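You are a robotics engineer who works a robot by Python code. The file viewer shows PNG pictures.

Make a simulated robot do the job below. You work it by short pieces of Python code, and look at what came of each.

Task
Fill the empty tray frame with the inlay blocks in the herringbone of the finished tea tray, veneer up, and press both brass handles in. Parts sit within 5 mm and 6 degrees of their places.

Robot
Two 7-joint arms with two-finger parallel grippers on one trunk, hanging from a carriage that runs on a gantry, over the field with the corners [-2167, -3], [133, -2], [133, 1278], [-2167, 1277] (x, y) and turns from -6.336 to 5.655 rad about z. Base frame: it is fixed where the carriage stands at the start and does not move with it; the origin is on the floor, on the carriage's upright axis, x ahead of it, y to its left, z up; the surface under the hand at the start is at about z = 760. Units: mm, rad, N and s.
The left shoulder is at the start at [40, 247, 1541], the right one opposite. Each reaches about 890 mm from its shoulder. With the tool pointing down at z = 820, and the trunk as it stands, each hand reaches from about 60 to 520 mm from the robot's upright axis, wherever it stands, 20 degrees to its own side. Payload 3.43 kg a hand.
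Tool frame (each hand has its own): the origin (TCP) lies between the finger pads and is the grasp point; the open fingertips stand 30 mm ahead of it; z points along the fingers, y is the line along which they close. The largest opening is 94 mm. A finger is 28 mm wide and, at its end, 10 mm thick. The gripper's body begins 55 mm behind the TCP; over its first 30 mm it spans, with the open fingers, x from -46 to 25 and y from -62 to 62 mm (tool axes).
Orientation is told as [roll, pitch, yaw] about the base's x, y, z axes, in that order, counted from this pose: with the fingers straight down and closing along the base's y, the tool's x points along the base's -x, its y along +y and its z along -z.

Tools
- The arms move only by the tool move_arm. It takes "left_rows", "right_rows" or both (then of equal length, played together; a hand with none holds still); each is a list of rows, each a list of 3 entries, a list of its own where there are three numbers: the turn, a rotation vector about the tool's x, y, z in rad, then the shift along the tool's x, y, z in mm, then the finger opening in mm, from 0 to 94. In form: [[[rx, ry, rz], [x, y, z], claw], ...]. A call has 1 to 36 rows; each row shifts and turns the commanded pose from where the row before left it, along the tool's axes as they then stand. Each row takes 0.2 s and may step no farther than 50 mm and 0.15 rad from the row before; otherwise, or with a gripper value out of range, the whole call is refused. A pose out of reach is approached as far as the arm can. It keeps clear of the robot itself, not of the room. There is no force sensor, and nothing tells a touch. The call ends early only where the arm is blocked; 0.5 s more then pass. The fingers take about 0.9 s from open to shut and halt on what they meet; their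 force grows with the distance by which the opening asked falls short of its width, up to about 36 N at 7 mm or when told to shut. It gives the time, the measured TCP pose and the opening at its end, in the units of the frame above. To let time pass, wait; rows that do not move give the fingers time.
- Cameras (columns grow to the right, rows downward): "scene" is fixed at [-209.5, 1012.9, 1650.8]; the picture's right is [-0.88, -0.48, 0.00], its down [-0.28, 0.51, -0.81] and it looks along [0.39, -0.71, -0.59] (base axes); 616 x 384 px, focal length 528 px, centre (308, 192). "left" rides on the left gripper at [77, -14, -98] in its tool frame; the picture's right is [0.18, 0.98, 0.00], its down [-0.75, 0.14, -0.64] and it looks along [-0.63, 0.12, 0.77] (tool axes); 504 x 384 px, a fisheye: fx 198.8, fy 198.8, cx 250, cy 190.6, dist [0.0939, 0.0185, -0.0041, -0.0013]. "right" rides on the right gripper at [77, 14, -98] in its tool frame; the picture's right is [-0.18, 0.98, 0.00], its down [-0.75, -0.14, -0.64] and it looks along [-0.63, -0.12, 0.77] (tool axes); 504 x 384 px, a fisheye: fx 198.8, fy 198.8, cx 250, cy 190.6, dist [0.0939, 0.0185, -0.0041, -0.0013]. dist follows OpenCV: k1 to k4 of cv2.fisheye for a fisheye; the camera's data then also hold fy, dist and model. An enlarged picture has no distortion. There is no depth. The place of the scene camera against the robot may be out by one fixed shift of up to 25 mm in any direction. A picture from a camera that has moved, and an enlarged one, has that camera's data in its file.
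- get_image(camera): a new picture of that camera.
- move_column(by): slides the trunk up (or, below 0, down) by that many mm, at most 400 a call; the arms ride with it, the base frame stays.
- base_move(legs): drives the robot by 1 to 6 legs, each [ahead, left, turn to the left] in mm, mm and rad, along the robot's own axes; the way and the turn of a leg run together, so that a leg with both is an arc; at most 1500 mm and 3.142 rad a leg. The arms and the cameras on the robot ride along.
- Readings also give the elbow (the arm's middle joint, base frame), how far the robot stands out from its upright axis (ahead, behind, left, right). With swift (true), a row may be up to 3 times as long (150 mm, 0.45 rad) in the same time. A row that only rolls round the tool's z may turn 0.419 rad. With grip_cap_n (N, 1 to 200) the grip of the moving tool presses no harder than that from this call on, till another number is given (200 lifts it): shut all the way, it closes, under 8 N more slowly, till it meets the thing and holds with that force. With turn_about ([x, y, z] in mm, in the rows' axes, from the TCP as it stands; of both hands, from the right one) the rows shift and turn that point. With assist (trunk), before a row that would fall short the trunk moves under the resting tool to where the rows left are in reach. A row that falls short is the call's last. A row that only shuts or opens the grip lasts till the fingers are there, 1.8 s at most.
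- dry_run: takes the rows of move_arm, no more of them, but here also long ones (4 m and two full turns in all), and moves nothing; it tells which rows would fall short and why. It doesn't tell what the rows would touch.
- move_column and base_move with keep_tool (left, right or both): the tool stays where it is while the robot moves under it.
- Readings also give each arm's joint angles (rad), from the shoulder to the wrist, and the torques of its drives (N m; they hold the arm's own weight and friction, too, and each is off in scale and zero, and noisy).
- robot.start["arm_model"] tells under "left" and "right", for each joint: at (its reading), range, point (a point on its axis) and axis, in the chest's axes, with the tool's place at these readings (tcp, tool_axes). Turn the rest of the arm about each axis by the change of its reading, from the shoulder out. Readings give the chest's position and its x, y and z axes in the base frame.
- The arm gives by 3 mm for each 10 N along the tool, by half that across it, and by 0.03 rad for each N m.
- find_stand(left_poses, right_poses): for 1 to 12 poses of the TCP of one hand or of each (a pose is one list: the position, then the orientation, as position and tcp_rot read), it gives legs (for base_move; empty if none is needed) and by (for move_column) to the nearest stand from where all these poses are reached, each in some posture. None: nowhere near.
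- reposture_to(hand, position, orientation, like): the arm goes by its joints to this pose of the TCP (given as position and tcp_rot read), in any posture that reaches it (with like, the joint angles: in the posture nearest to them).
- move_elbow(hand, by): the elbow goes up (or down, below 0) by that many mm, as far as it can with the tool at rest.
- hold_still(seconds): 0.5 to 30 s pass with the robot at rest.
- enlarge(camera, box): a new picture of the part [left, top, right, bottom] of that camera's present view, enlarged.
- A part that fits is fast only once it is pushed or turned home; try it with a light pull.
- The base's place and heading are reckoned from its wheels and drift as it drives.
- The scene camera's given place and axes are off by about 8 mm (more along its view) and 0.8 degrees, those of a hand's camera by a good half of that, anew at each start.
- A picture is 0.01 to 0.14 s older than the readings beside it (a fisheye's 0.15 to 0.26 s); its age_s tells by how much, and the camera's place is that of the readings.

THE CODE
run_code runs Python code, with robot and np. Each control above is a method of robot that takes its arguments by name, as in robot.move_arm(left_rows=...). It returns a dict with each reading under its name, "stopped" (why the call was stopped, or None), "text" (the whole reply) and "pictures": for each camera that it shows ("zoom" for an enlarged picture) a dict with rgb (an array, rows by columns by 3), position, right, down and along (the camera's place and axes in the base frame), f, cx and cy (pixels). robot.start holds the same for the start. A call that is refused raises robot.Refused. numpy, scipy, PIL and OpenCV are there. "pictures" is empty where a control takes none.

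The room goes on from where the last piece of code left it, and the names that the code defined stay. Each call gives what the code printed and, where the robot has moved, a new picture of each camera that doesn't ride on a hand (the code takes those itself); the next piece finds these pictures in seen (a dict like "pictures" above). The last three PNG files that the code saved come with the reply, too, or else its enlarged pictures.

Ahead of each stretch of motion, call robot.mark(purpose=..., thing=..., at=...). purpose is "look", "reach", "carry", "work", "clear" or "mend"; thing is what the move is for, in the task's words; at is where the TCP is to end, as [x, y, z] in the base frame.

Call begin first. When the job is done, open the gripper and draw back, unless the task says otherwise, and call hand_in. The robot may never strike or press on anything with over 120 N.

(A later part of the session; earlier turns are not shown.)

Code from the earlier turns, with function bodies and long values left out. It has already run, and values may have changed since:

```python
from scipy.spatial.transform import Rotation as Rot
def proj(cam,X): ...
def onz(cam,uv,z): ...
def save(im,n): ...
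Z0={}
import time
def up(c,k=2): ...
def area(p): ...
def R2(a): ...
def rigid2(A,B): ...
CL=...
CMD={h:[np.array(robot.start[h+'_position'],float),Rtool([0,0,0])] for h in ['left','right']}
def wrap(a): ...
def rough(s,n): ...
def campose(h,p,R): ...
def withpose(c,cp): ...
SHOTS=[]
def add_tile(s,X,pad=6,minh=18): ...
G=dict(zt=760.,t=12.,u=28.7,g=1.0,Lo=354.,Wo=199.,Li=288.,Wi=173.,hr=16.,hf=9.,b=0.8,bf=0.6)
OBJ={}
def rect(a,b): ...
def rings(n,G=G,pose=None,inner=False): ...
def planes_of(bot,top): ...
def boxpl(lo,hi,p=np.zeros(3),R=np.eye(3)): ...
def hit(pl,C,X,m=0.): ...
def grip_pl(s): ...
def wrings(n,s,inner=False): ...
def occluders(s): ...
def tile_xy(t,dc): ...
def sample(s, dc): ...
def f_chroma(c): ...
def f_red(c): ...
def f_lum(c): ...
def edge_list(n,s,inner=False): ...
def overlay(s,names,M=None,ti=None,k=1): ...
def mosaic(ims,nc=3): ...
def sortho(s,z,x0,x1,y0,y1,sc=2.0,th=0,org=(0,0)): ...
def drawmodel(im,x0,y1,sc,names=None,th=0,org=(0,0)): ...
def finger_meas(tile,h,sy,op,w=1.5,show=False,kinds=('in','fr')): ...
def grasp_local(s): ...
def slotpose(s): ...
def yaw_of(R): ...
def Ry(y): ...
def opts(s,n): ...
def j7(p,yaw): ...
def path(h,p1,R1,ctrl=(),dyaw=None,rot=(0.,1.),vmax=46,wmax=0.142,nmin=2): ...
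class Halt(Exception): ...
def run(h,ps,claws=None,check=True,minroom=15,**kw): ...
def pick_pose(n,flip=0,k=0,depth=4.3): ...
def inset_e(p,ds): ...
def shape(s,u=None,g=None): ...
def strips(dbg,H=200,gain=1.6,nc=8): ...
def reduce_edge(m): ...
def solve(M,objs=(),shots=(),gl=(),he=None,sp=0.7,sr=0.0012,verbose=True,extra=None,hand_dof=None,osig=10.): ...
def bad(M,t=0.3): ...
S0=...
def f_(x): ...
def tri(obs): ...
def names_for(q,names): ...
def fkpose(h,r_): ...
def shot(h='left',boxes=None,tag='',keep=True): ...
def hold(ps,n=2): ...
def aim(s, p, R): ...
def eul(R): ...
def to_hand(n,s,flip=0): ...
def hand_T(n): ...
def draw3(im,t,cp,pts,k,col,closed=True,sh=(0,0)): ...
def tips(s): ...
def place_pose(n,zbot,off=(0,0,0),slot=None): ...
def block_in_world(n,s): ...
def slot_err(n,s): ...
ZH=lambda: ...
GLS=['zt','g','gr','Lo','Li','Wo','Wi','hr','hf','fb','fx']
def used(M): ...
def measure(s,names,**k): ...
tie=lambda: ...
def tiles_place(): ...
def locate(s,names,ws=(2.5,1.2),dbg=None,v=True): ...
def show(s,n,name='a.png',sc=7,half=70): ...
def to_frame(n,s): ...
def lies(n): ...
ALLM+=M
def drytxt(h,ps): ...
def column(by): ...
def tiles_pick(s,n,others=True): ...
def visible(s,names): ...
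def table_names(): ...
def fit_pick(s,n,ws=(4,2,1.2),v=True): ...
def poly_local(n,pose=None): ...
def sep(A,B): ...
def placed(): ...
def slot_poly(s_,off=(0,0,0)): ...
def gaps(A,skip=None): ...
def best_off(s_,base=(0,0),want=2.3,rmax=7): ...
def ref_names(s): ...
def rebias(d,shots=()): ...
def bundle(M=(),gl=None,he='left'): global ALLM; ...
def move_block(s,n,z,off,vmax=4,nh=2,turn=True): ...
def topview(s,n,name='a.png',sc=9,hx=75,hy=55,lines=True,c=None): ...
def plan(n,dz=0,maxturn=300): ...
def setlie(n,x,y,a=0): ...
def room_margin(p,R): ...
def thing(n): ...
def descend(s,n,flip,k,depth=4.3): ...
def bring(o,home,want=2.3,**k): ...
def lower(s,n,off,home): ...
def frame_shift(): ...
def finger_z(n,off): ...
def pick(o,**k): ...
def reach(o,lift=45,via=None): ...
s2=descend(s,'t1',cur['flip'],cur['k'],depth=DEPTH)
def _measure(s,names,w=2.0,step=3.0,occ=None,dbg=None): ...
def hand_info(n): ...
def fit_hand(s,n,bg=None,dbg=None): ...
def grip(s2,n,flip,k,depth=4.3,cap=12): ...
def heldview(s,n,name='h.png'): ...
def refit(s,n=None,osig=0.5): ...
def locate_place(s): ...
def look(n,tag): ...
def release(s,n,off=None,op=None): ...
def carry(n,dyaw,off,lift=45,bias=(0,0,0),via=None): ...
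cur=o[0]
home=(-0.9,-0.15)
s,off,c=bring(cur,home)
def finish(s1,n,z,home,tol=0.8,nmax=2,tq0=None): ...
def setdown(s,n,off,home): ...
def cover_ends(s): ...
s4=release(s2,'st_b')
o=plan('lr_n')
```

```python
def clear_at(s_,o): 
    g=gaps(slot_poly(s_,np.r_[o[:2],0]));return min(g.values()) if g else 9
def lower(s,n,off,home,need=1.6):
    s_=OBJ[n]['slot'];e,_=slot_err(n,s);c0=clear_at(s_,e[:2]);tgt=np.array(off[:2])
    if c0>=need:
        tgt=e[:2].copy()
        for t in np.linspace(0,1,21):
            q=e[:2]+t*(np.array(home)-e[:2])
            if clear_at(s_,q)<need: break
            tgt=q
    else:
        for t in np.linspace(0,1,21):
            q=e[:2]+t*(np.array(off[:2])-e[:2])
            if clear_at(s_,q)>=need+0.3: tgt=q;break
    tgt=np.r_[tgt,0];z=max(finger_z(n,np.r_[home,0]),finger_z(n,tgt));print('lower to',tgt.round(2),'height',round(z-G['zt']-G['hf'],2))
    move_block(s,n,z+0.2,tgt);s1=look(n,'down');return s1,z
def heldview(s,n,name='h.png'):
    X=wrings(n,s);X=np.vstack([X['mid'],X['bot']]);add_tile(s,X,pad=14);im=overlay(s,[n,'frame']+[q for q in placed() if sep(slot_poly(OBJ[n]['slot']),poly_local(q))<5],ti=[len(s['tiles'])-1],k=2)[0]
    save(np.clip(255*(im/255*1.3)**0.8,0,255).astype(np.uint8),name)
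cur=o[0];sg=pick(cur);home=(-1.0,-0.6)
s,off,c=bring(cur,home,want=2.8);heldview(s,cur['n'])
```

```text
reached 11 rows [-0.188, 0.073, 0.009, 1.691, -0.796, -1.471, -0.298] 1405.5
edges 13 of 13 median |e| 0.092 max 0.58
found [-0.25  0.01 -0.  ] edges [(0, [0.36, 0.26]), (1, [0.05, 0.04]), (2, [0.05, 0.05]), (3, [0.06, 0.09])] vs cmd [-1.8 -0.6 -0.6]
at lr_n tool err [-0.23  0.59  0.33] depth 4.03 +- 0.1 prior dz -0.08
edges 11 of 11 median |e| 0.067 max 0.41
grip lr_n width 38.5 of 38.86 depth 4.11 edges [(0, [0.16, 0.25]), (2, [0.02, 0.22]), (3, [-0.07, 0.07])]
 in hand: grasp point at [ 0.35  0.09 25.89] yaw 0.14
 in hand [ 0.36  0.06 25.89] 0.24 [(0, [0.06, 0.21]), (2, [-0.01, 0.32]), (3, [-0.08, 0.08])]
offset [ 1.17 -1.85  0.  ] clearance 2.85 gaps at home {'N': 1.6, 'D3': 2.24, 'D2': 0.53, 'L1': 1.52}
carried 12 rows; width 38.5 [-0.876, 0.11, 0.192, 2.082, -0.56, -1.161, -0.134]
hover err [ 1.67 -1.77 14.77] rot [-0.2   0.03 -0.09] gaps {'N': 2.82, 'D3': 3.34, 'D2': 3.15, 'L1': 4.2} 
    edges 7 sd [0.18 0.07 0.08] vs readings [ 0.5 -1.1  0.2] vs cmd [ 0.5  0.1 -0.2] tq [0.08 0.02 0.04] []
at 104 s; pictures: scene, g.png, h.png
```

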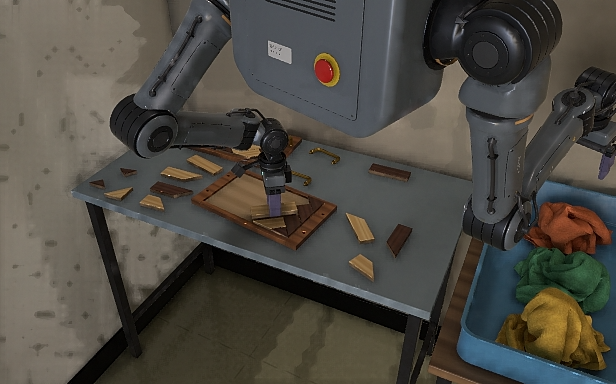

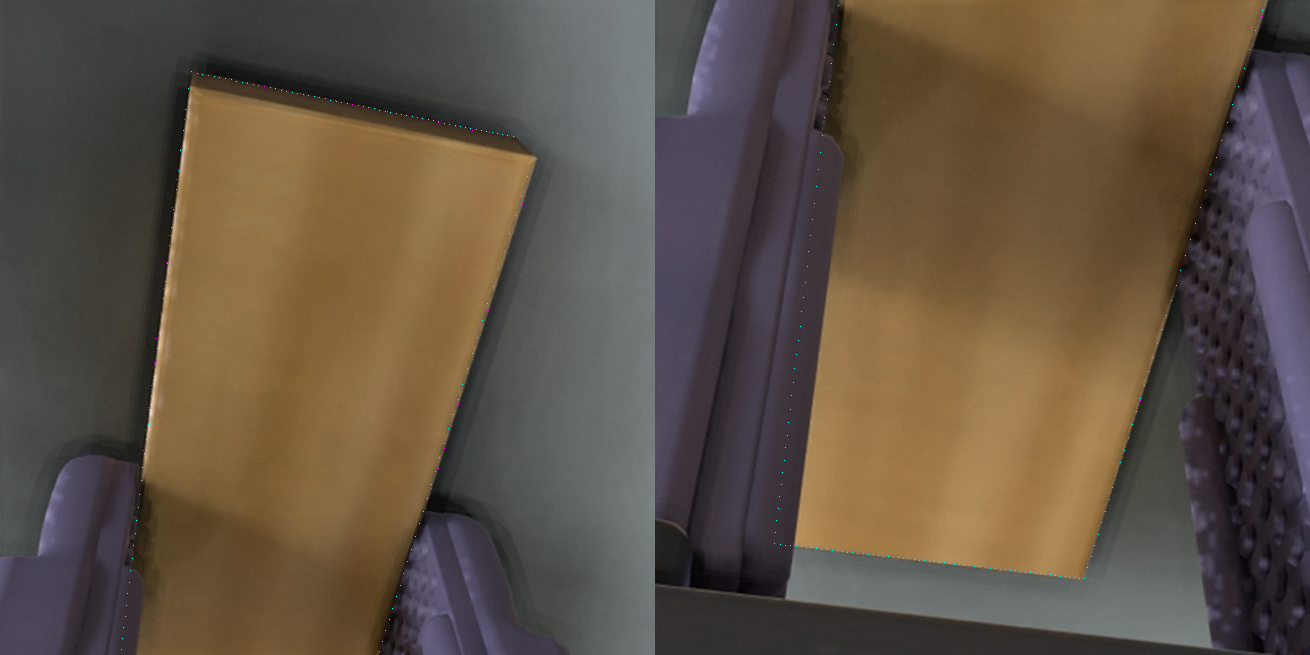

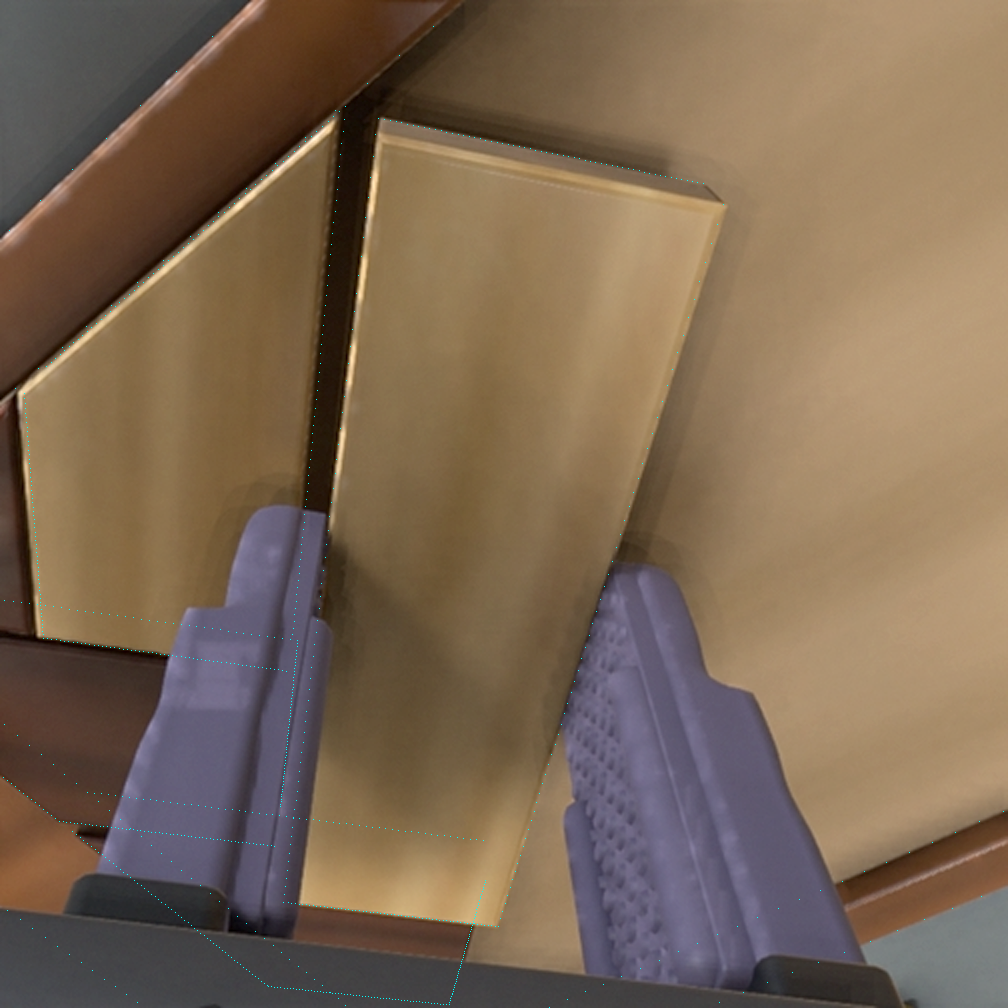

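```python
s4=setdown(s,cur['n'],off,home);o=plan('lr_f')
```

```text
lower to [ 0.07 -1.07  0.  ] height 6.01
down err [-0.4  -1.62  6.87] rot [-0.21  0.01 -0.08] gaps {'N': 2.65, 'D3': 1.98, 'D2': 1.59, 'L1': 2.64} 
    edges 6 sd [0.19 0.06 0.09] vs readings [ 0.3 -0.6 -0.2] vs cmd [ 0.  -0.4  0.4] tq [-0.03  0.01 -0.03] []
home err [-1.19 -0.29  6.04] rot [-0.21  0.04 -0.12] gaps {'N': 1.34, 'D3': 2.36, 'D2': 0.05, 'L1': 1.12} 
    edges 6 sd [0.19 0.06 0.09] vs readings [ 0.9 -0.6  0.6] vs cmd [-0.2  0.2  0.2] tq [0.09 0.02 0.01] []
released; predicted [-1.19 -0.29 -0.12] hand moved [ 0.02 -0.17 -0.08] of [0. 0.] tq [0.03, 0.04, -0.02]
lie {'D3': ([-0.6, -2.6, -0.2], 0), 'D2': ([-0.79, -0.96, 0.12], 1), 'L1': ([-1.84, 0.27, 0.1], 1), 'L2': ([-0.98, -0.74, -0.18], 3)}
 flip 0 k 180 pick yaw 169 turn -50 then 50: ok
 flip 180 k 0 pick yaw 169 turn -50 then -130: ok
at 107 s; pictures: scene, a.png
```

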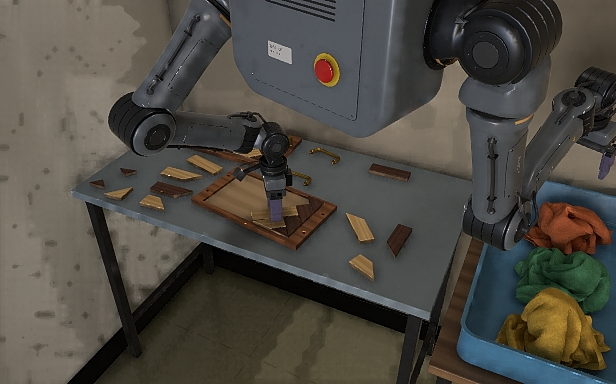

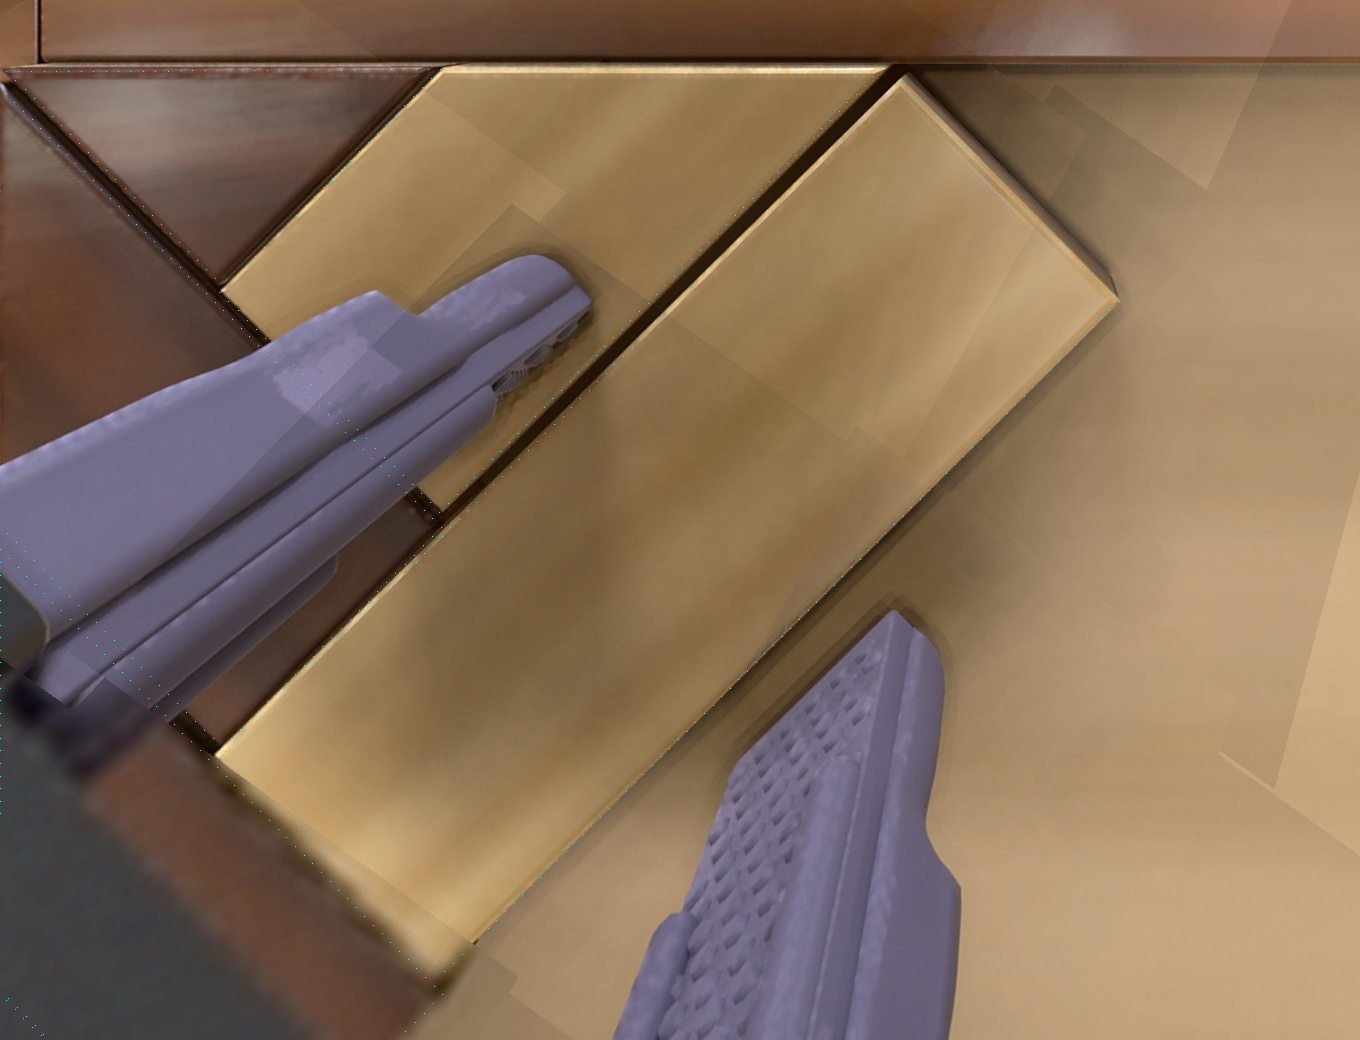

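```python
setlie('st_b',-1.4,-0.1,0.1)
cur=o[0];sg=pick(cur);home=(-0.5,-0.45)
s,off,c=bring(cur,home,want=2.6);heldview(s,cur['n'])
```

```text
reached 13 rows [-0.656, 0.782, 0.492, 1.332, -1.098, -0.499, -0.73] 1405.8
edges 18 of 18 median |e| 0.1 max 1.05
found [-0.9   0.71 -0.  ] edges [(0, [0.24, 0.06]), (1, [0.01, -0.03]), (2, [0.0, 0.1]), (3, [0.0, -0.02])] vs cmd [-1.7  1.6 -0.4]
at lr_f tool err [-0.51 -0.29 -0.13] depth 3.57 +- 0.19 prior dz 0.03
edges 12 of 13 median |e| 0.104 max 1.05
grip lr_f width 38.7 of 38.86 depth 3.52 edges [(0, [0.02, 0.08]), (2, [0.01, 1.05]), (3, [-0.04, 0.04])]
 in hand: grasp point at [ 0.81 -0.1  26.48] yaw 0.19
 in hand [ 0.81 -0.06 26.48] 0.24 [(0, [0.05, 0.12]), (2, [-0.02, 0.49]), (3, [-0.04, 0.04])]
offset [6.26 1.36 0.  ] clearance 2.36 gaps at home {'S': 0.55, 'D4': 1.7, 'D3': -0.37, 'L2': 1.22}
carried 14 rows; width 38.7 [-0.667, 0.394, 0.101, 1.993, -0.986, -1.121, 0.482]
hover err [ 5.86  1.14 14.58] rot [-0.07 -0.05 -0.42] gaps {'S': 2.34, 'D3': 2.69, 'L2': 4.65} 
    edges 5 sd [0.2  0.13 0.07] vs readings [-0.1 -0.6  0. ] vs cmd [-0.4 -0.1 -0.4] tq [ 0.11  0.16 -0.1 ] []
at 115 s; pictures: scene, g.png, h.png
```

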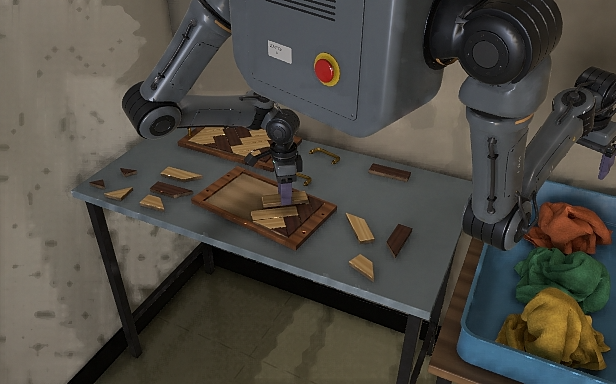

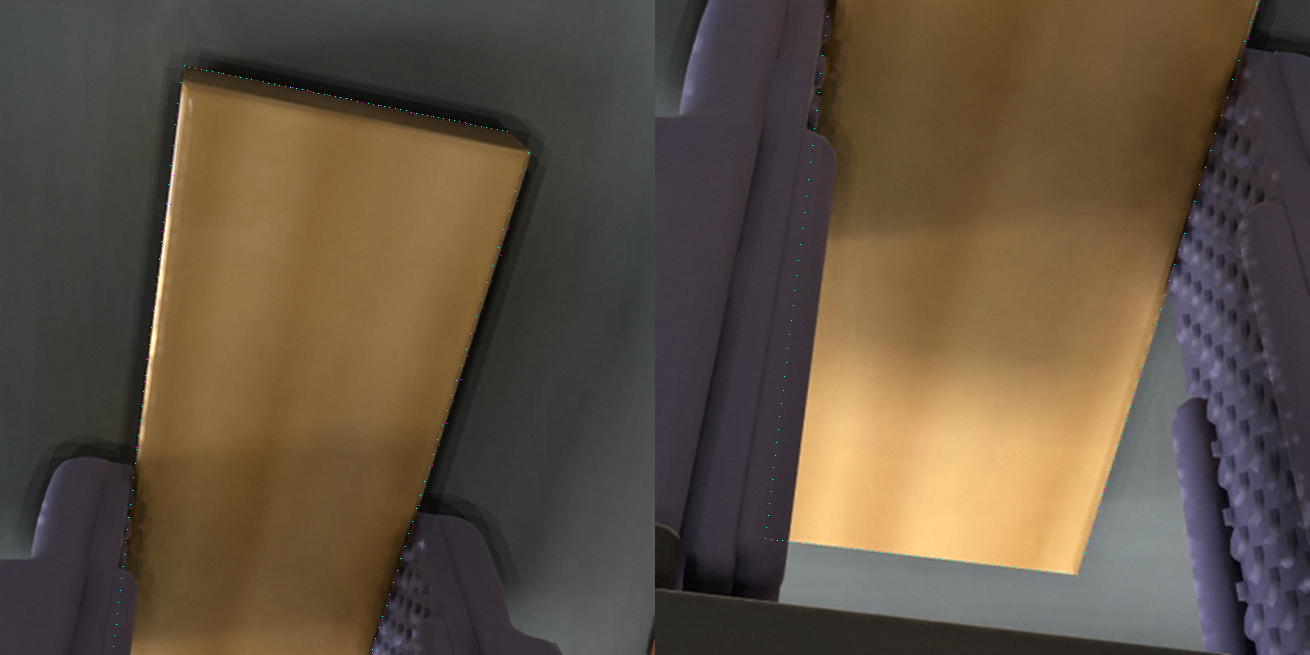

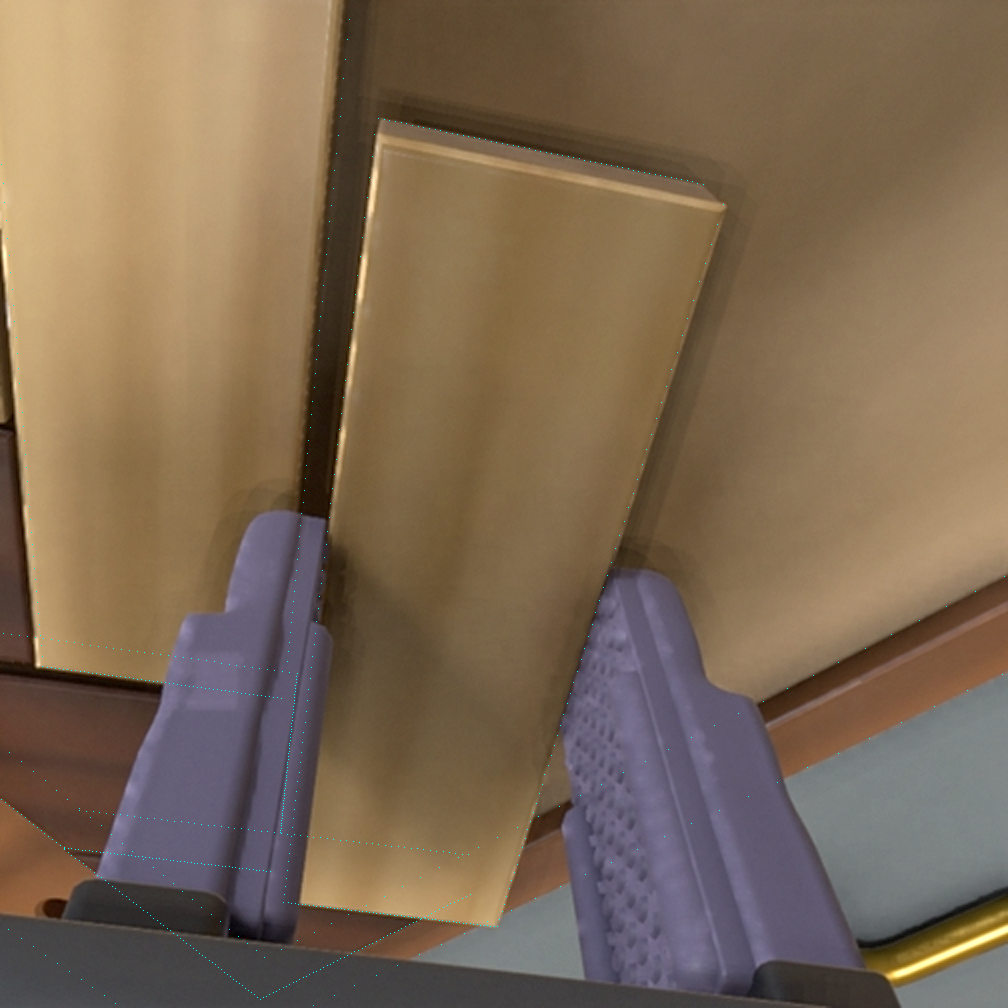

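```python
s4=setdown(s,cur['n'],off,home);o=plan('st_a')
```

```text
lower to [3.95 0.66 0.  ] height 5.42
down err [4.48 0.51 5.47] rot [-0.03  0.    0.05] gaps {'S': 1.48, 'D4': 5.91, 'D3': 2.5, 'L2': 4.0} 
    edges 5 sd [0.2  0.1  0.08] vs readings [ 0.3 -0.7  0.6] vs cmd [ 0.1 -0.4 -0.6] tq [0.08 0.13 0.02] []
home err [-0.6  -1.36  5.08] rot [-0.07  0.04  0.01] gaps {'S': -0.37, 'D4': 0.98, 'D3': 0.21, 'L2': 1.78} 
    edges 4 sd [0.19 0.12 0.09] vs readings [ 0.1 -1.1  0.2] vs cmd [-0.1 -1.  -0.6] tq [ 0.13  0.13 -0.06] []
home err [-0.36 -1.08  5.04] rot [-0.06  0.04  0.01] gaps {'S': -0.08, 'D4': 1.35, 'D3': 0.18, 'L2': 1.74} 
    edges 4 sd [0.19 0.11 0.09] vs readings [ 0.3 -1.1  0.2] vs cmd [-0.  -1.7 -1. ] tq [0.07 0.07 0.  ] []
released; predicted [-0.5  -0.45  0.01] hand moved [-0.02  0.75  0.11] of [-0.08  0.64] tq [0.08, 0.05, -0.01]
lie {'D4': ([-0.76, -1.14, 0.18], 0), 'D3': ([-0.69, -2.6, -0.12], 1), 'L2': ([-1.13, 0.35, -0.25], 2), 'L3': ([-0.55, -0.53, 0.45], 3)}
 flip 0 k 180 pick yaw 161 turn -59 then 59: ok
 flip 0 k 0 pick yaw -19 turn 121 then 59: row 27: the arm would meet the robot's body; short by 28.0 mm and 0.087 rad; another postu
 flip 0 k 0 pick yaw -19 turn -239 then 59: ok
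at 119 s; pictures: scene, a.png
```

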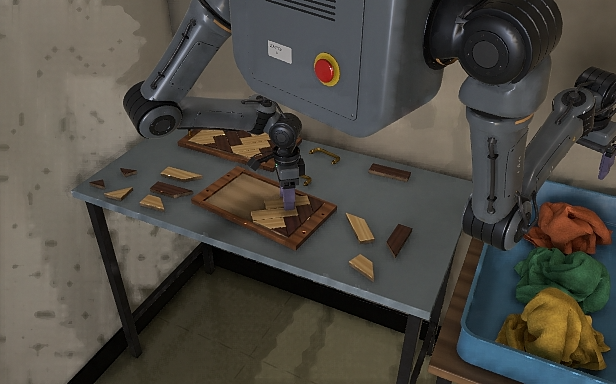

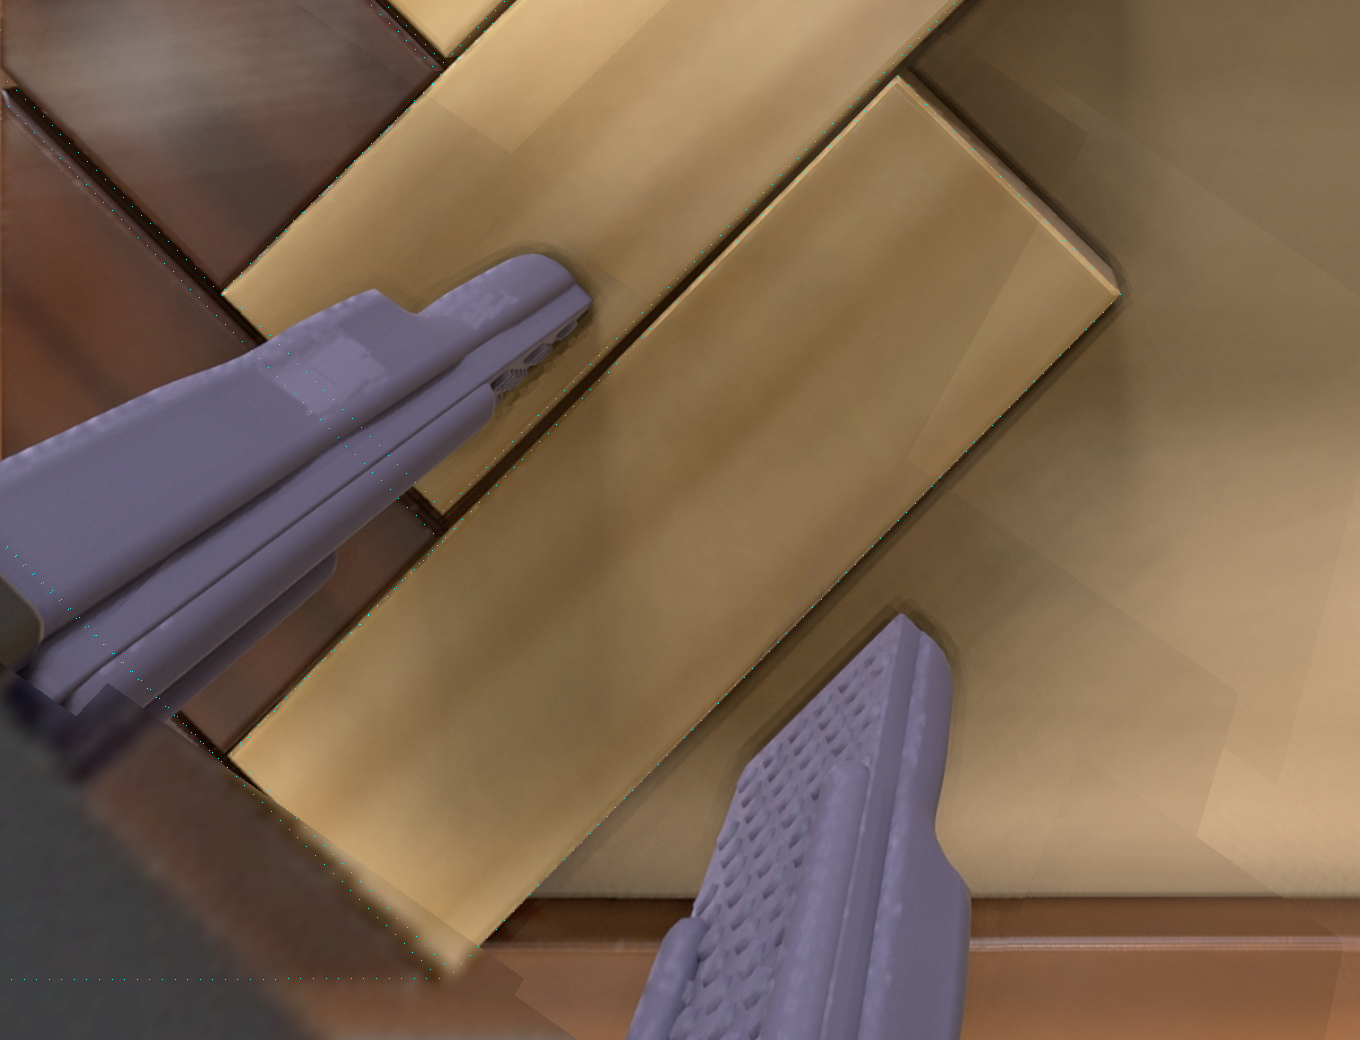

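```python
setlie('lr_n',-1.0,-0.6,-0.15)
def exposed(m):
    A=poly_local(m['n']);a,b=A[m['i']],A[(m['i']+1)%len(A)];e=(b-a)/np.linalg.norm(b-a);nn=np.array([e[1],-e[0]])
    Q=np.array([a+4*e+0.5*nn,a+4*e+7*nn,b-4*e+7*nn,b-4*e+0.5*nn]);return min(gaps(Q,skip=m['n']).values(),default=9)>0
def refit(s,n=None,osig=0.5):
    names=[q for q in placed() if q==n or sep(poly_local(q),poly_local(n))<4];M=[];p0={q:OBJ[q]['pose'].copy() for q in names}
    for w in (1.3,0.9):
        M=[m for m in measure(s,names,w=w) if (m['lv']!='bot' or (m['slope']>0.1 and exposed(m))) and np.median(m['pxmm'])>3]
        for m in M: reduce_edge(m)
        M=[m for m in M if m['two'] is not None];nn=sorted({m['n'] for m in M})
        if M: solve(M,nn,osig=5,verbose=False,extra=lambda:np.concatenate([(OBJ[q]['pose']-p0[q])/([osig,osig,0.005] if q==n else [0.2,0.2,0.002]) for q in nn]))
    print('lie',{OBJ[q]['slot']:(lies(q).tolist(),len([m for m in M if m['n']==q])) for q in names})
cur=o[0];sg=pick(cur);home=(-0.75,0.1)
s,off,c=bring(cur,home,want=2.4);heldview(s,cur['n'])
```

```text
reached 13 rows [-0.049, 0.333, -1.079, 1.799, -0.911, -1.428, 0.367] 1405.6
edges 12 of 12 median |e| 0.079 max 0.75
found [-0.14 -0.18 -0.  ] edges [(0, [0.03, -0.04]), (1, [0.11, 0.75]), (2, [0.05, -0.07]), (3, [0.35, 0.2])] vs cmd [1.8 1.5 0.4]
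at st_a tool err [ 0.34 -0.7   0.06] depth 3.76 +- 0.17 prior dz -0.27
edges 11 of 11 median |e| 0.06 max 0.24
grip st_a width 38.5 of 38.86 depth 3.57 edges [(0, [-0.02, 0.06]), (2, [0.03, 0.0]), (3, [0.1, -0.01])]
 in hand: grasp point at [ 1.700e-01 -1.000e-02  2.643e+01] yaw 0.09
 in hand [ 0.27  0.15 26.43] 0.19 [(0, [-0.13, 0.01]), (1, [0.28, 0.38]), (2, [-0.06, -0.04]), (3, [0.23, 0.16])]
offset [4.79 2.4  0.  ] clearance 2.44 gaps at home {'S': 0.63, 'D4': 2.39, 'L3': 0.1}
carried 14 rows; width 38.5 [-0.557, 0.328, 0.227, 1.913, -1.189, -1.145, 0.504]
hover err [ 5.04  0.97 14.31] rot [ 0.12 -0.13 -0.21] gaps {'S': 1.47, 'L3': 3.45} 
    edges 6 sd [0.17 0.12 0.08] vs readings [ 0.3 -0.5  0.2] vs cmd [ 0.1 -1.5 -0.7] tq [ 0.19  0.   -0.09] []
at 128 s; pictures: scene, g.png, h.png
```

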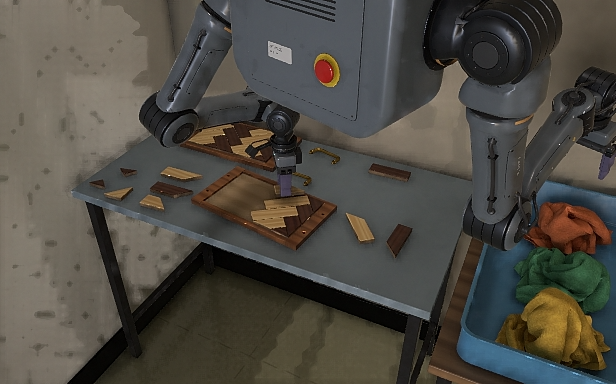

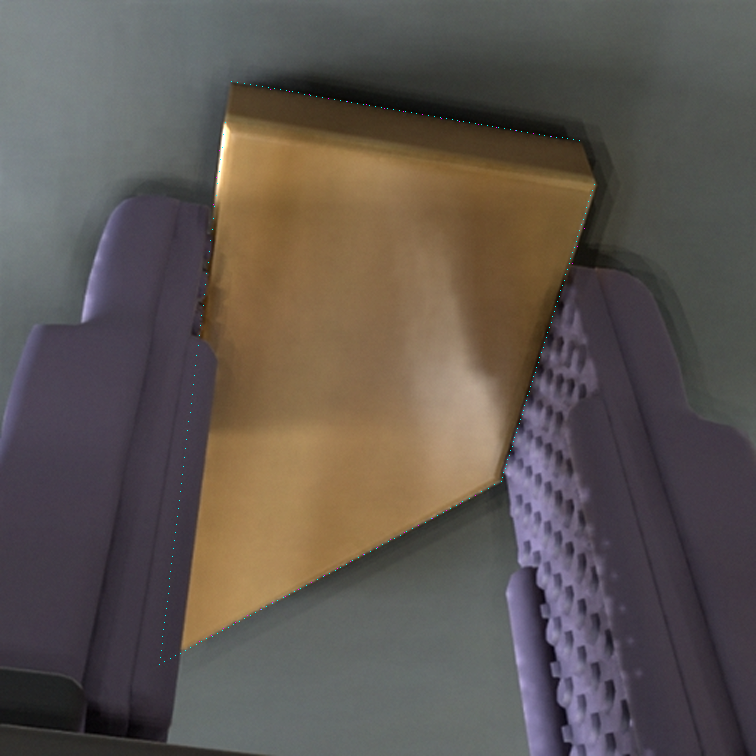

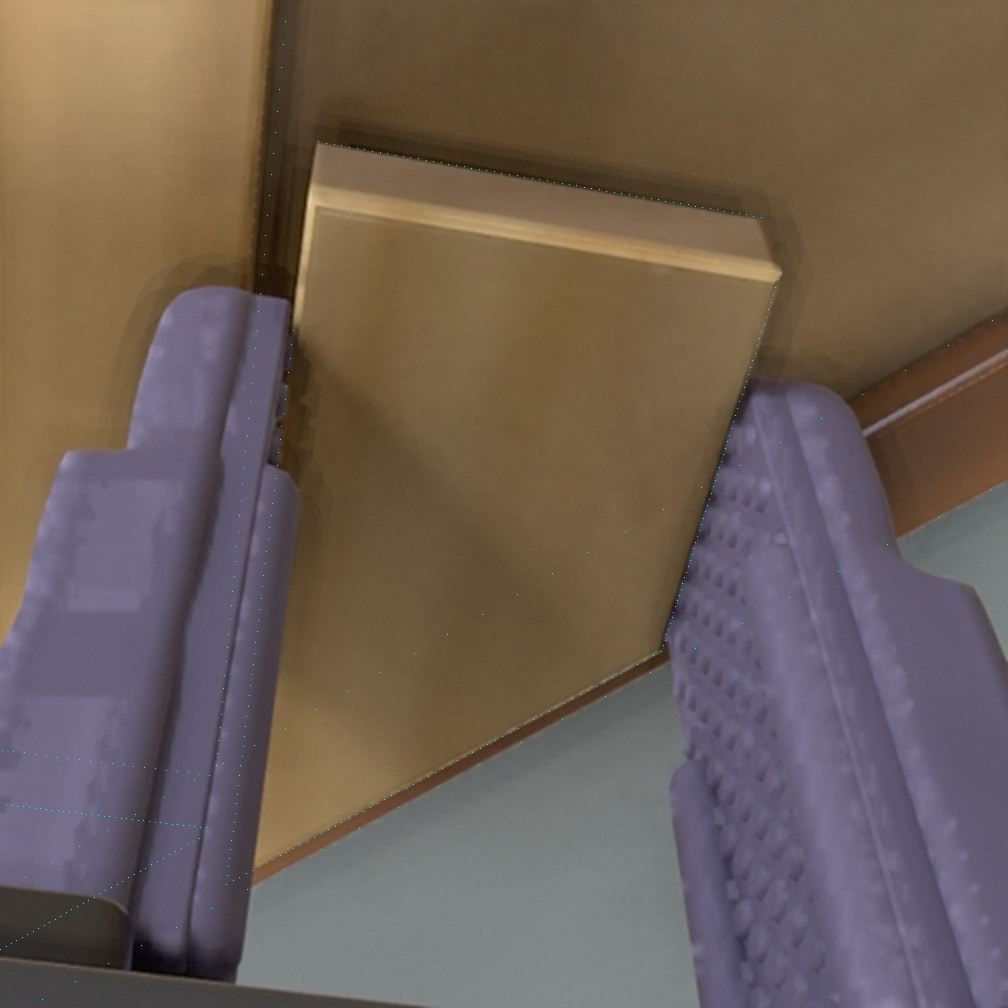

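```python
home=(-0.6,0.05)
s4=setdown(s,cur['n'],off,home);o=plan('t3')
```

```text
lower to [4.97 1.4  0.  ] height 5.48
down err [4.73 1.6  6.39] rot [ 0.16 -0.24 -0.22] gaps {'S': 2.1, 'L3': 2.77} 
    edges 5 sd [0.18 0.14 0.08] vs readings [-0.1 -0.7  0.5] vs cmd [-0.2 -1.3  0. ] tq [0.09 0.06 0.05] []
home err [-1.05  0.19  5.45] rot [ 0.12 -0.19 -0.18] gaps {'S': 0.69, 'D4': 2.3, 'L3': -0.32} 
    edges 5 sd [0.19 0.13 0.08] vs readings [ 0.5 -1.8 -0.2] vs cmd [-0.5 -0.3 -0. ] tq [ 0.11 -0.01  0.  ] []
released; predicted [-1.05  0.19 -0.18] hand moved [-0.42  0.36  0.29] of [0. 0.] tq [0.01, -0.03, 0.07]
lie {'D4': ([-0.76, -1.14, 0.18], 0), 'L3': ([-1.16, 0.07, 0.47], 0), 'L4': ([-1.65, -0.4, -0.19], 4)}
 flip 0 k 0 pick yaw 14 turn 155 then -19: ok
 flip 0 k 0 pick yaw 14 turn -205 then -19: ok
at 131 s; pictures: scene, a.png
```

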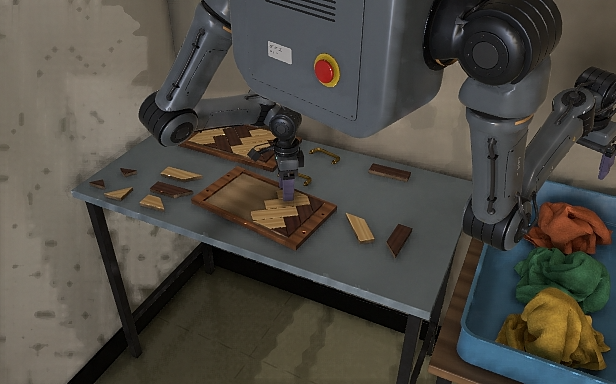

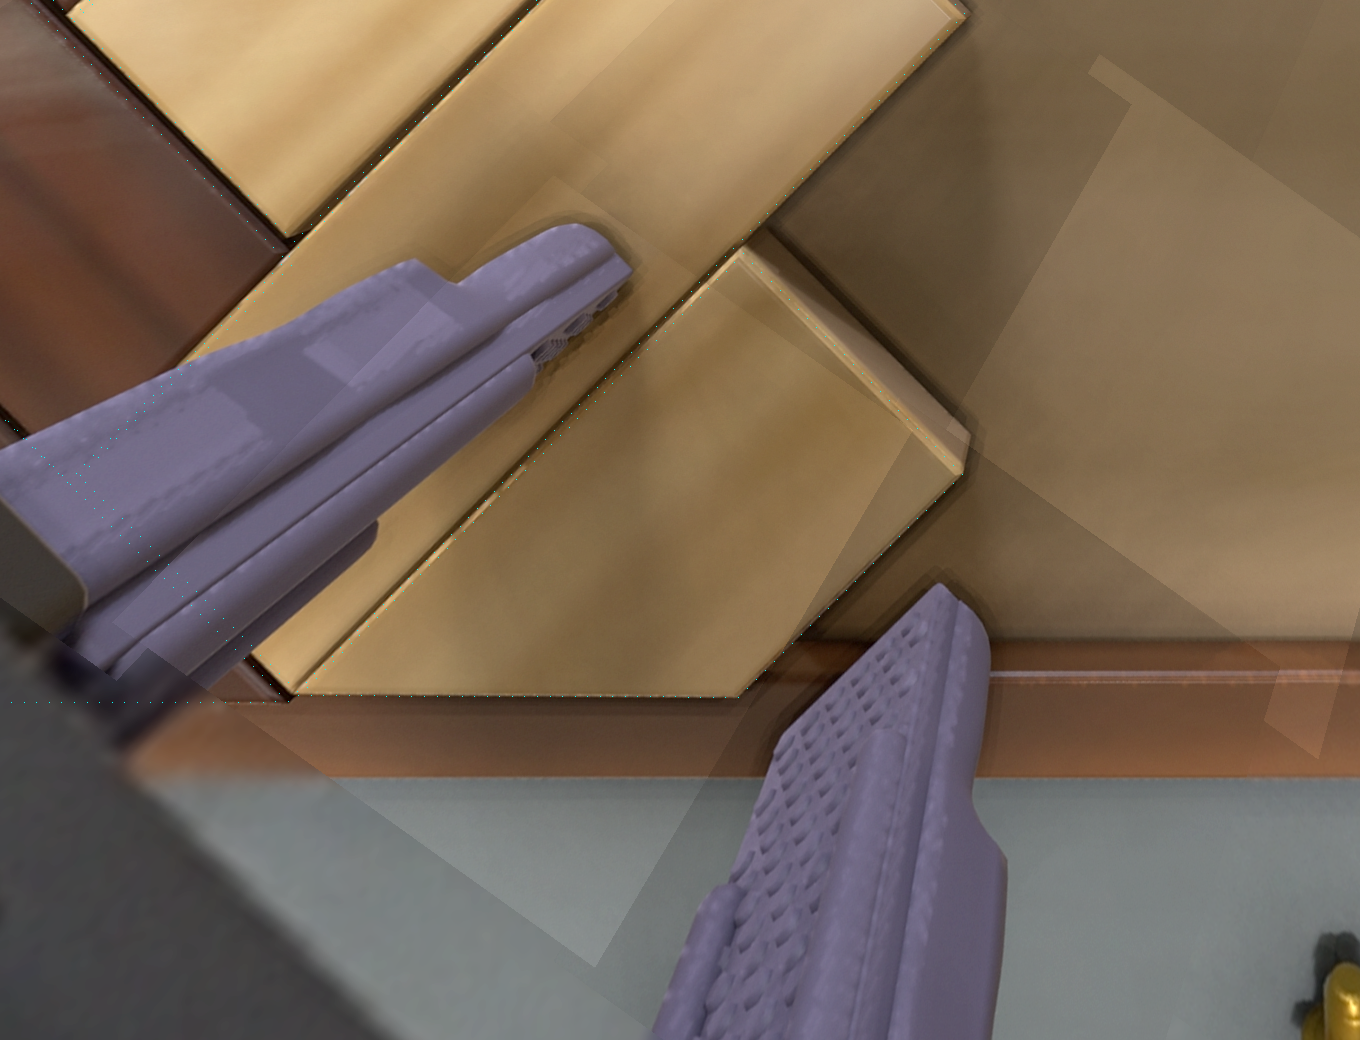

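```python
setlie('lr_f',-0.9,-0.2,0.35)
cur=o[0];sg=pick(cur);home=(-1.6,0.1)
s,off,c=bring(cur,home,want=2.4);heldview(s,cur['n'])
```

```text
reached 25 rows [-0.581, 0.757, 1.031, 0.567, -1.087, -0.525, 1.894] 1404.7
edges 16 of 16 median |e| 0.128 max 0.75
found [-0.71 -0.54  0.01] edges [(0, [0.0, -0.05]), (1, [-0.06, -0.03]), (2, [-0.16, -0.07])] vs cmd [-0.4  0.5 -0.9]
at t3 tool err [ 0.39 -0.29 -0.57] depth 3.13 +- 0.15 prior dz 0.27
edges 16 of 16 median |e| 0.087 max 0.85
grip t3 width 26.2 of 27.13 depth 3.21 edges [(0, [0.02, -0.06]), (1, [-0.02, -0.05]), (2, [-0.08, -0.09])]
 in hand: grasp point at [-0.41 -0.03 26.79] yaw -0.61
 in hand [-0.18  0.12 26.79] 0.23 [(0, [-0.1, 0.0]), (1, [-0.3, -0.01]), (2, [-0.3, -0.14])]
offset [2.79 1.92 0.  ] clearance 2.45 gaps at home {'S': 0.63, 'L4': 0.72}
carried 16 rows; width 26.2 [-0.538, 0.288, 0.347, 1.871, -1.232, -1.126, 2.768]
hover err [ 3.33  2.02 14.11] rot [-0.18  0.12 -0.03] gaps {'S': 2.54, 'L4': 2.85} 
    edges 4 sd [0.22 0.09 0.18] vs readings [ 0.6 -0.5  0.4] vs cmd [ 0.6  0.1 -0.9] tq [ 0.16  0.21 -0.07] []
at 142 s; pictures: scene, g.png, h.png
```

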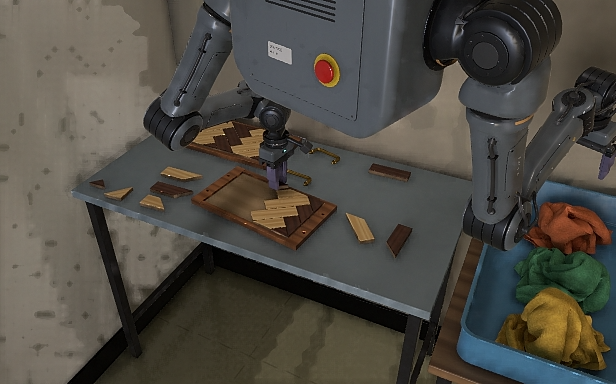

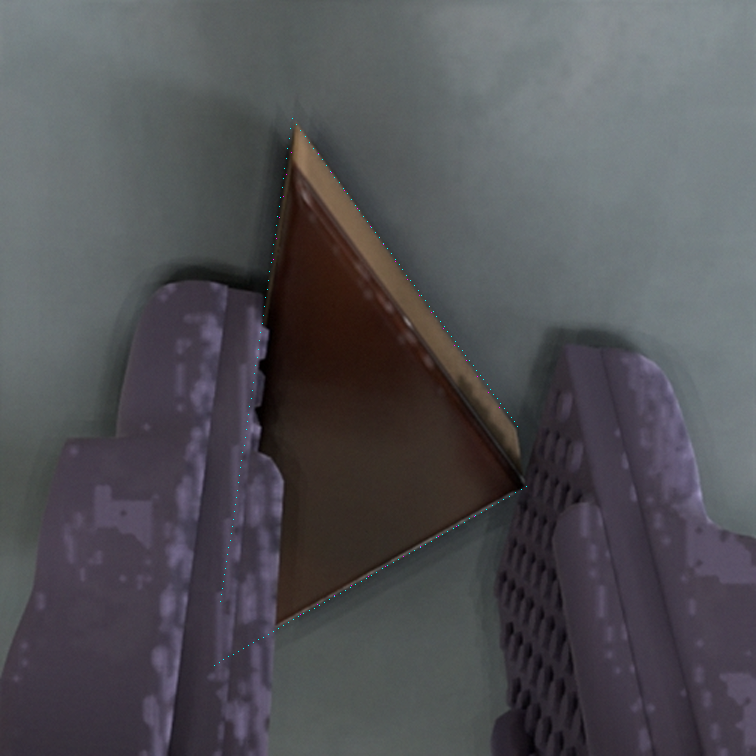

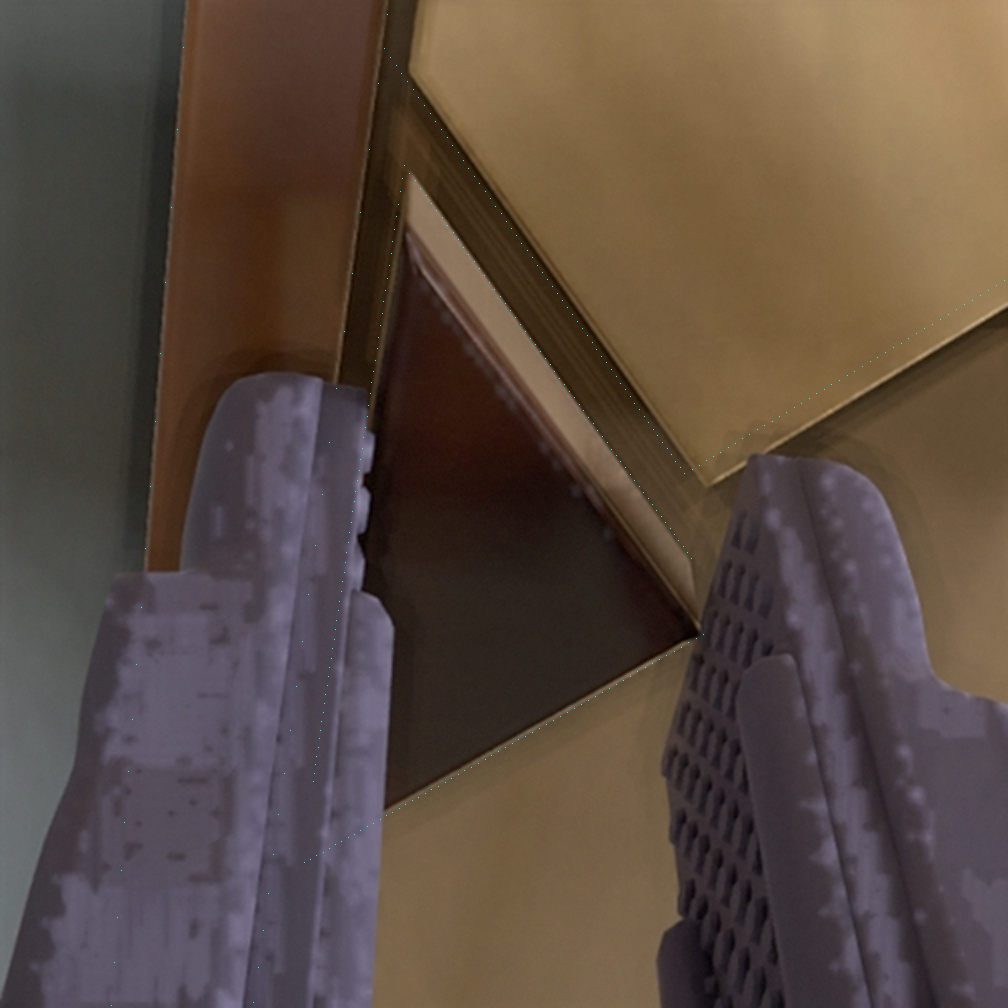

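```python
_rings=rings
def table_guess(n):
    k,c_=CL[n];X=onz(withpose(Z0[k],(S0['p'],S0['R'])),np.array(c_)/2,G['zt']+11.6)[:,:2]
    if area(X)<0: X=X[::-1]
    th0=rough(OBJ[n]['slot'],n)[1];best=[]
    for r_ in range(len(X)):
        t,th,e=rigid2(shape(OBJ[n]['slot']),np.roll(X,r_,0));best.append((e+abs(wrap(th-th0)),t,th))
    b=min(best,key=lambda a:a[0]);return np.r_[b[1],b[2]]
def big_bundle(gl=None,skiptags=('down','home','grip','low D4','in D4')):
    MM=[];ghosts=set();seen_=set()
    src=list(ALLM)+[m for q in SHOTS if 'M' in q and not q['tag'].startswith(skiptags) for m in q['M']]
    for m in src:
        key=(id(m['s']),m['n'],m['inner'],m['i'])
        if key in seen_ or m['n']=='dmt': continue
        seen_.add(key);m=dict(m)
        if OBJ[m['n']].get('on','table')!='table':
            g_='g_'+m['n']
            if g_ not in OBJ: OBJ[g_]={'slot':OBJ[m['n']]['slot'],'on':'table','pose':GH.get(g_,table_guess(m['n']))}
            m['n']=g_;ghosts.add(g_)
        MM.append(m)
    names=sorted({m['n'] for m in MM});f0=OBJ['frame']['pose'].copy();sh=used(MM)
    for q in sh: q.setdefault('sp',0.6)
    try:
        SD=solve(MM,names,sh,gl or GLS+['bf'],'left',extra=tie)
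    finally:
        for g_ in ghosts: GH[g_]=OBJ.pop(g_)['pose']
    f1=OBJ['frame']['pose']
    for n in placed():
        o_=OBJ[n]['pose'];o_[:2]=R2(f1[2]-f0[2])@(o_[:2]-f0[:2])+f1[:2];o_[2]+=f1[2]-f0[2]
    print('frame',f1.round(4),len(sh),'shots');return MM,sh
GH={};t0=time.time()
MM,sh=big_bundle();print(time.time()-t0)
for q in sh:
    ms=[m for m in MM if m['s'] is q and m['n']=='frame' and 'e' in m]
    if ms: print(q['tag'],(q['p']-q['p0']).round(1),np.degrees(Rot.from_matrix(q['R']@q['R0'].T).as_rotvec()).round(2),[('i' if m['inner'] else 'o')+str(m['i'])+m['lv'][0]+' %.2f'%m['e'].mean() for m in ms])
```

```text
edges 406 of 408 median |e| 0.06 max 0.76
{'zt': (759.56, 0.48), 'g': (1.06, 0.03), 'gr': (0.61, 0.03), 'Lo': (348.01, 0.22), 'Li': (283.46, 0.17), 'Wo': (198.25, 0.14), 'Wi': (170.31, 0.13), 'hr': (16.2, 0.17), 'hf': (9.41, 0.11), 'fb': (0.47, 0.15), 'fx': (14.14, 0.22), 'bf': (0.69, 0.14)}
HE [ 2.06 -3.59 -4.66] [-0.31  0.22  0.4 ] sd [1.356e-01 8.210e-02 4.573e-01 3.000e-04 3.000e-04 6.000e-04]
frame [ 4.315897e+02  5.609340e+01 -8.800000e-02] 38 shots
3.365959644317627
start [ 1.5  1.8 -0.1] [ 0.02 -0.01  0.3 ] ['o0m 0.24', 'o1m 0.14', 'o3m -0.09', 'i0m 0.21', 'i1b 0.13', 'i3b -0.09']
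low [-0.6 -0.4  0.9] [-0.   -0.    0.01] ['o0b 0.27', 'o1t 0.13', 'o3m -0.11', 'i0m 0.08', 'i1b 0.11', 'i3b -0.11']
hover D4 [-0.3  0.2  0.4] [-0.02 -0.02  0.  ] ['o2t -0.13', 'o3m 0.04', 'i0m -0.02', 'i2b -0.09']
rel D4 [-0.3 -0.1 -0.1] [ 0.01 -0.04  0.01] ['o2t -0.12', 'o3m 0.05', 'i0m -0.01', 'i2b -0.10']
hover D3 [-0.9 -0.3 -0.2] [-0.02  0.01 -0.02] ['o0m -0.02', 'o2m -0.00', 'i2b -0.02', 'i3m 0.07']
rel D3 [0.2 0.4 0. ] [ 0.    0.06 -0.09] ['o0m 0.16', 'o2m 0.00', 'i2b -0.01', 'i3m -0.06']
hover D2 [-0.1 -0.   0.3] [ 0.06 -0.06 -0.05] ['o0m 0.02', 'o2m -0.20', 'o3m -0.04', 'i0b 0.00', 'i2b -0.13']
rel D2 [0.5 0.1 0.6] [ 0.04 -0.1  -0.08] ['o0m 0.06', 'o2m -0.22', 'o3m -0.01', 'i0b 0.02', 'i2b -0.09']
hover D1 [-0.1 -0.1 -0.5] [-0.02  0.   -0.01] ['o0t 0.02', 'o2m -0.03', 'o3m 0.03', 'i0b 0.00', 'i2m -0.11']
rel D1 [-0.1 -0.2 -0. ] [0.   0.   0.02] ['o0t 0.00', 'o2m 0.00', 'o3m -0.00', 'i0b 0.00']
hover L1 [-0.   0.4 -0.8] [0.03 0.07 0.02] ['o0t 0.12', 'o3m 0.00', 'i0b 0.34', 'i1b -0.00', 'i2m 0.01']
rel L1 [ 0.3 -0.3 -0.5] [ 0.01 -0.01  0.02] ['o0t -0.00', 'o3m 0.02', 'i0b -0.01', 'i2m -0.01']
hover lr_n [ 0.   0.1 -0.3] [-0.02 -0.05 -0.05] ['o3m 0.01', 'i0m -0.27']
at lr_n [-0.1  0.1 -0. ] [-0.06  0.01 -0.1 ] ['o0b -0.11', 'o3m -0.06']
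hover L2 [ 0.4 -0.5  0.1] [0.03 0.02 0.01] ['o0t -0.02', 'o1t 0.18', 'o2m -0.04', 'o3t 0.01', 'i0b -0.00', 'i1b 0.05', 'i2m -0.01']
rel L2 [ 0.7 -0.2  0.3] [ 0.05 -0.02  0.07] ['o0t 0.02', 'o2m -0.04', 'o3t -0.03', 'i0b -0.02', 'i1b 0.02', 'i2m -0.04']
hover L3 [-0.1  0.  -0.1] [ 0.01  0.   -0.01] ['o0m 0.02', 'o2m -0.00', 'o3t 0.00', 'i0b 0.02', 'i1b -0.01']
rel L3 [-0.4  0.   0.3] [0.02 0.03 0.  ] ['o0m 0.03', 'o2m -0.00', 'o3t -0.01', 'i0b 0.02', 'i2b -0.02']
hover L4 [0.4 0.  0.1] [ 0.03  0.07 -0.04] ['o0m -0.04', 'o1t 0.16', 'o2m -0.04', 'o3t 0.04', 'i0b 0.01', 'i1b 0.08']
rel L4 [ 0.2 -0.9  0.1] [-0.03 -0.   -0.01] ['o0m -0.01', 'o2m -0.01', 'o3t 0.03', 'i0b 0.01', 'i1b -0.05']
hover D9 [-0.  -0.1  0.5] [ 0.04  0.05 -0.01] ['o0m 0.05', 'o2t -0.08', 'i0m 0.26', 'i2b -0.15']
at 142 s; pictures: none, as the robot has not moved
```

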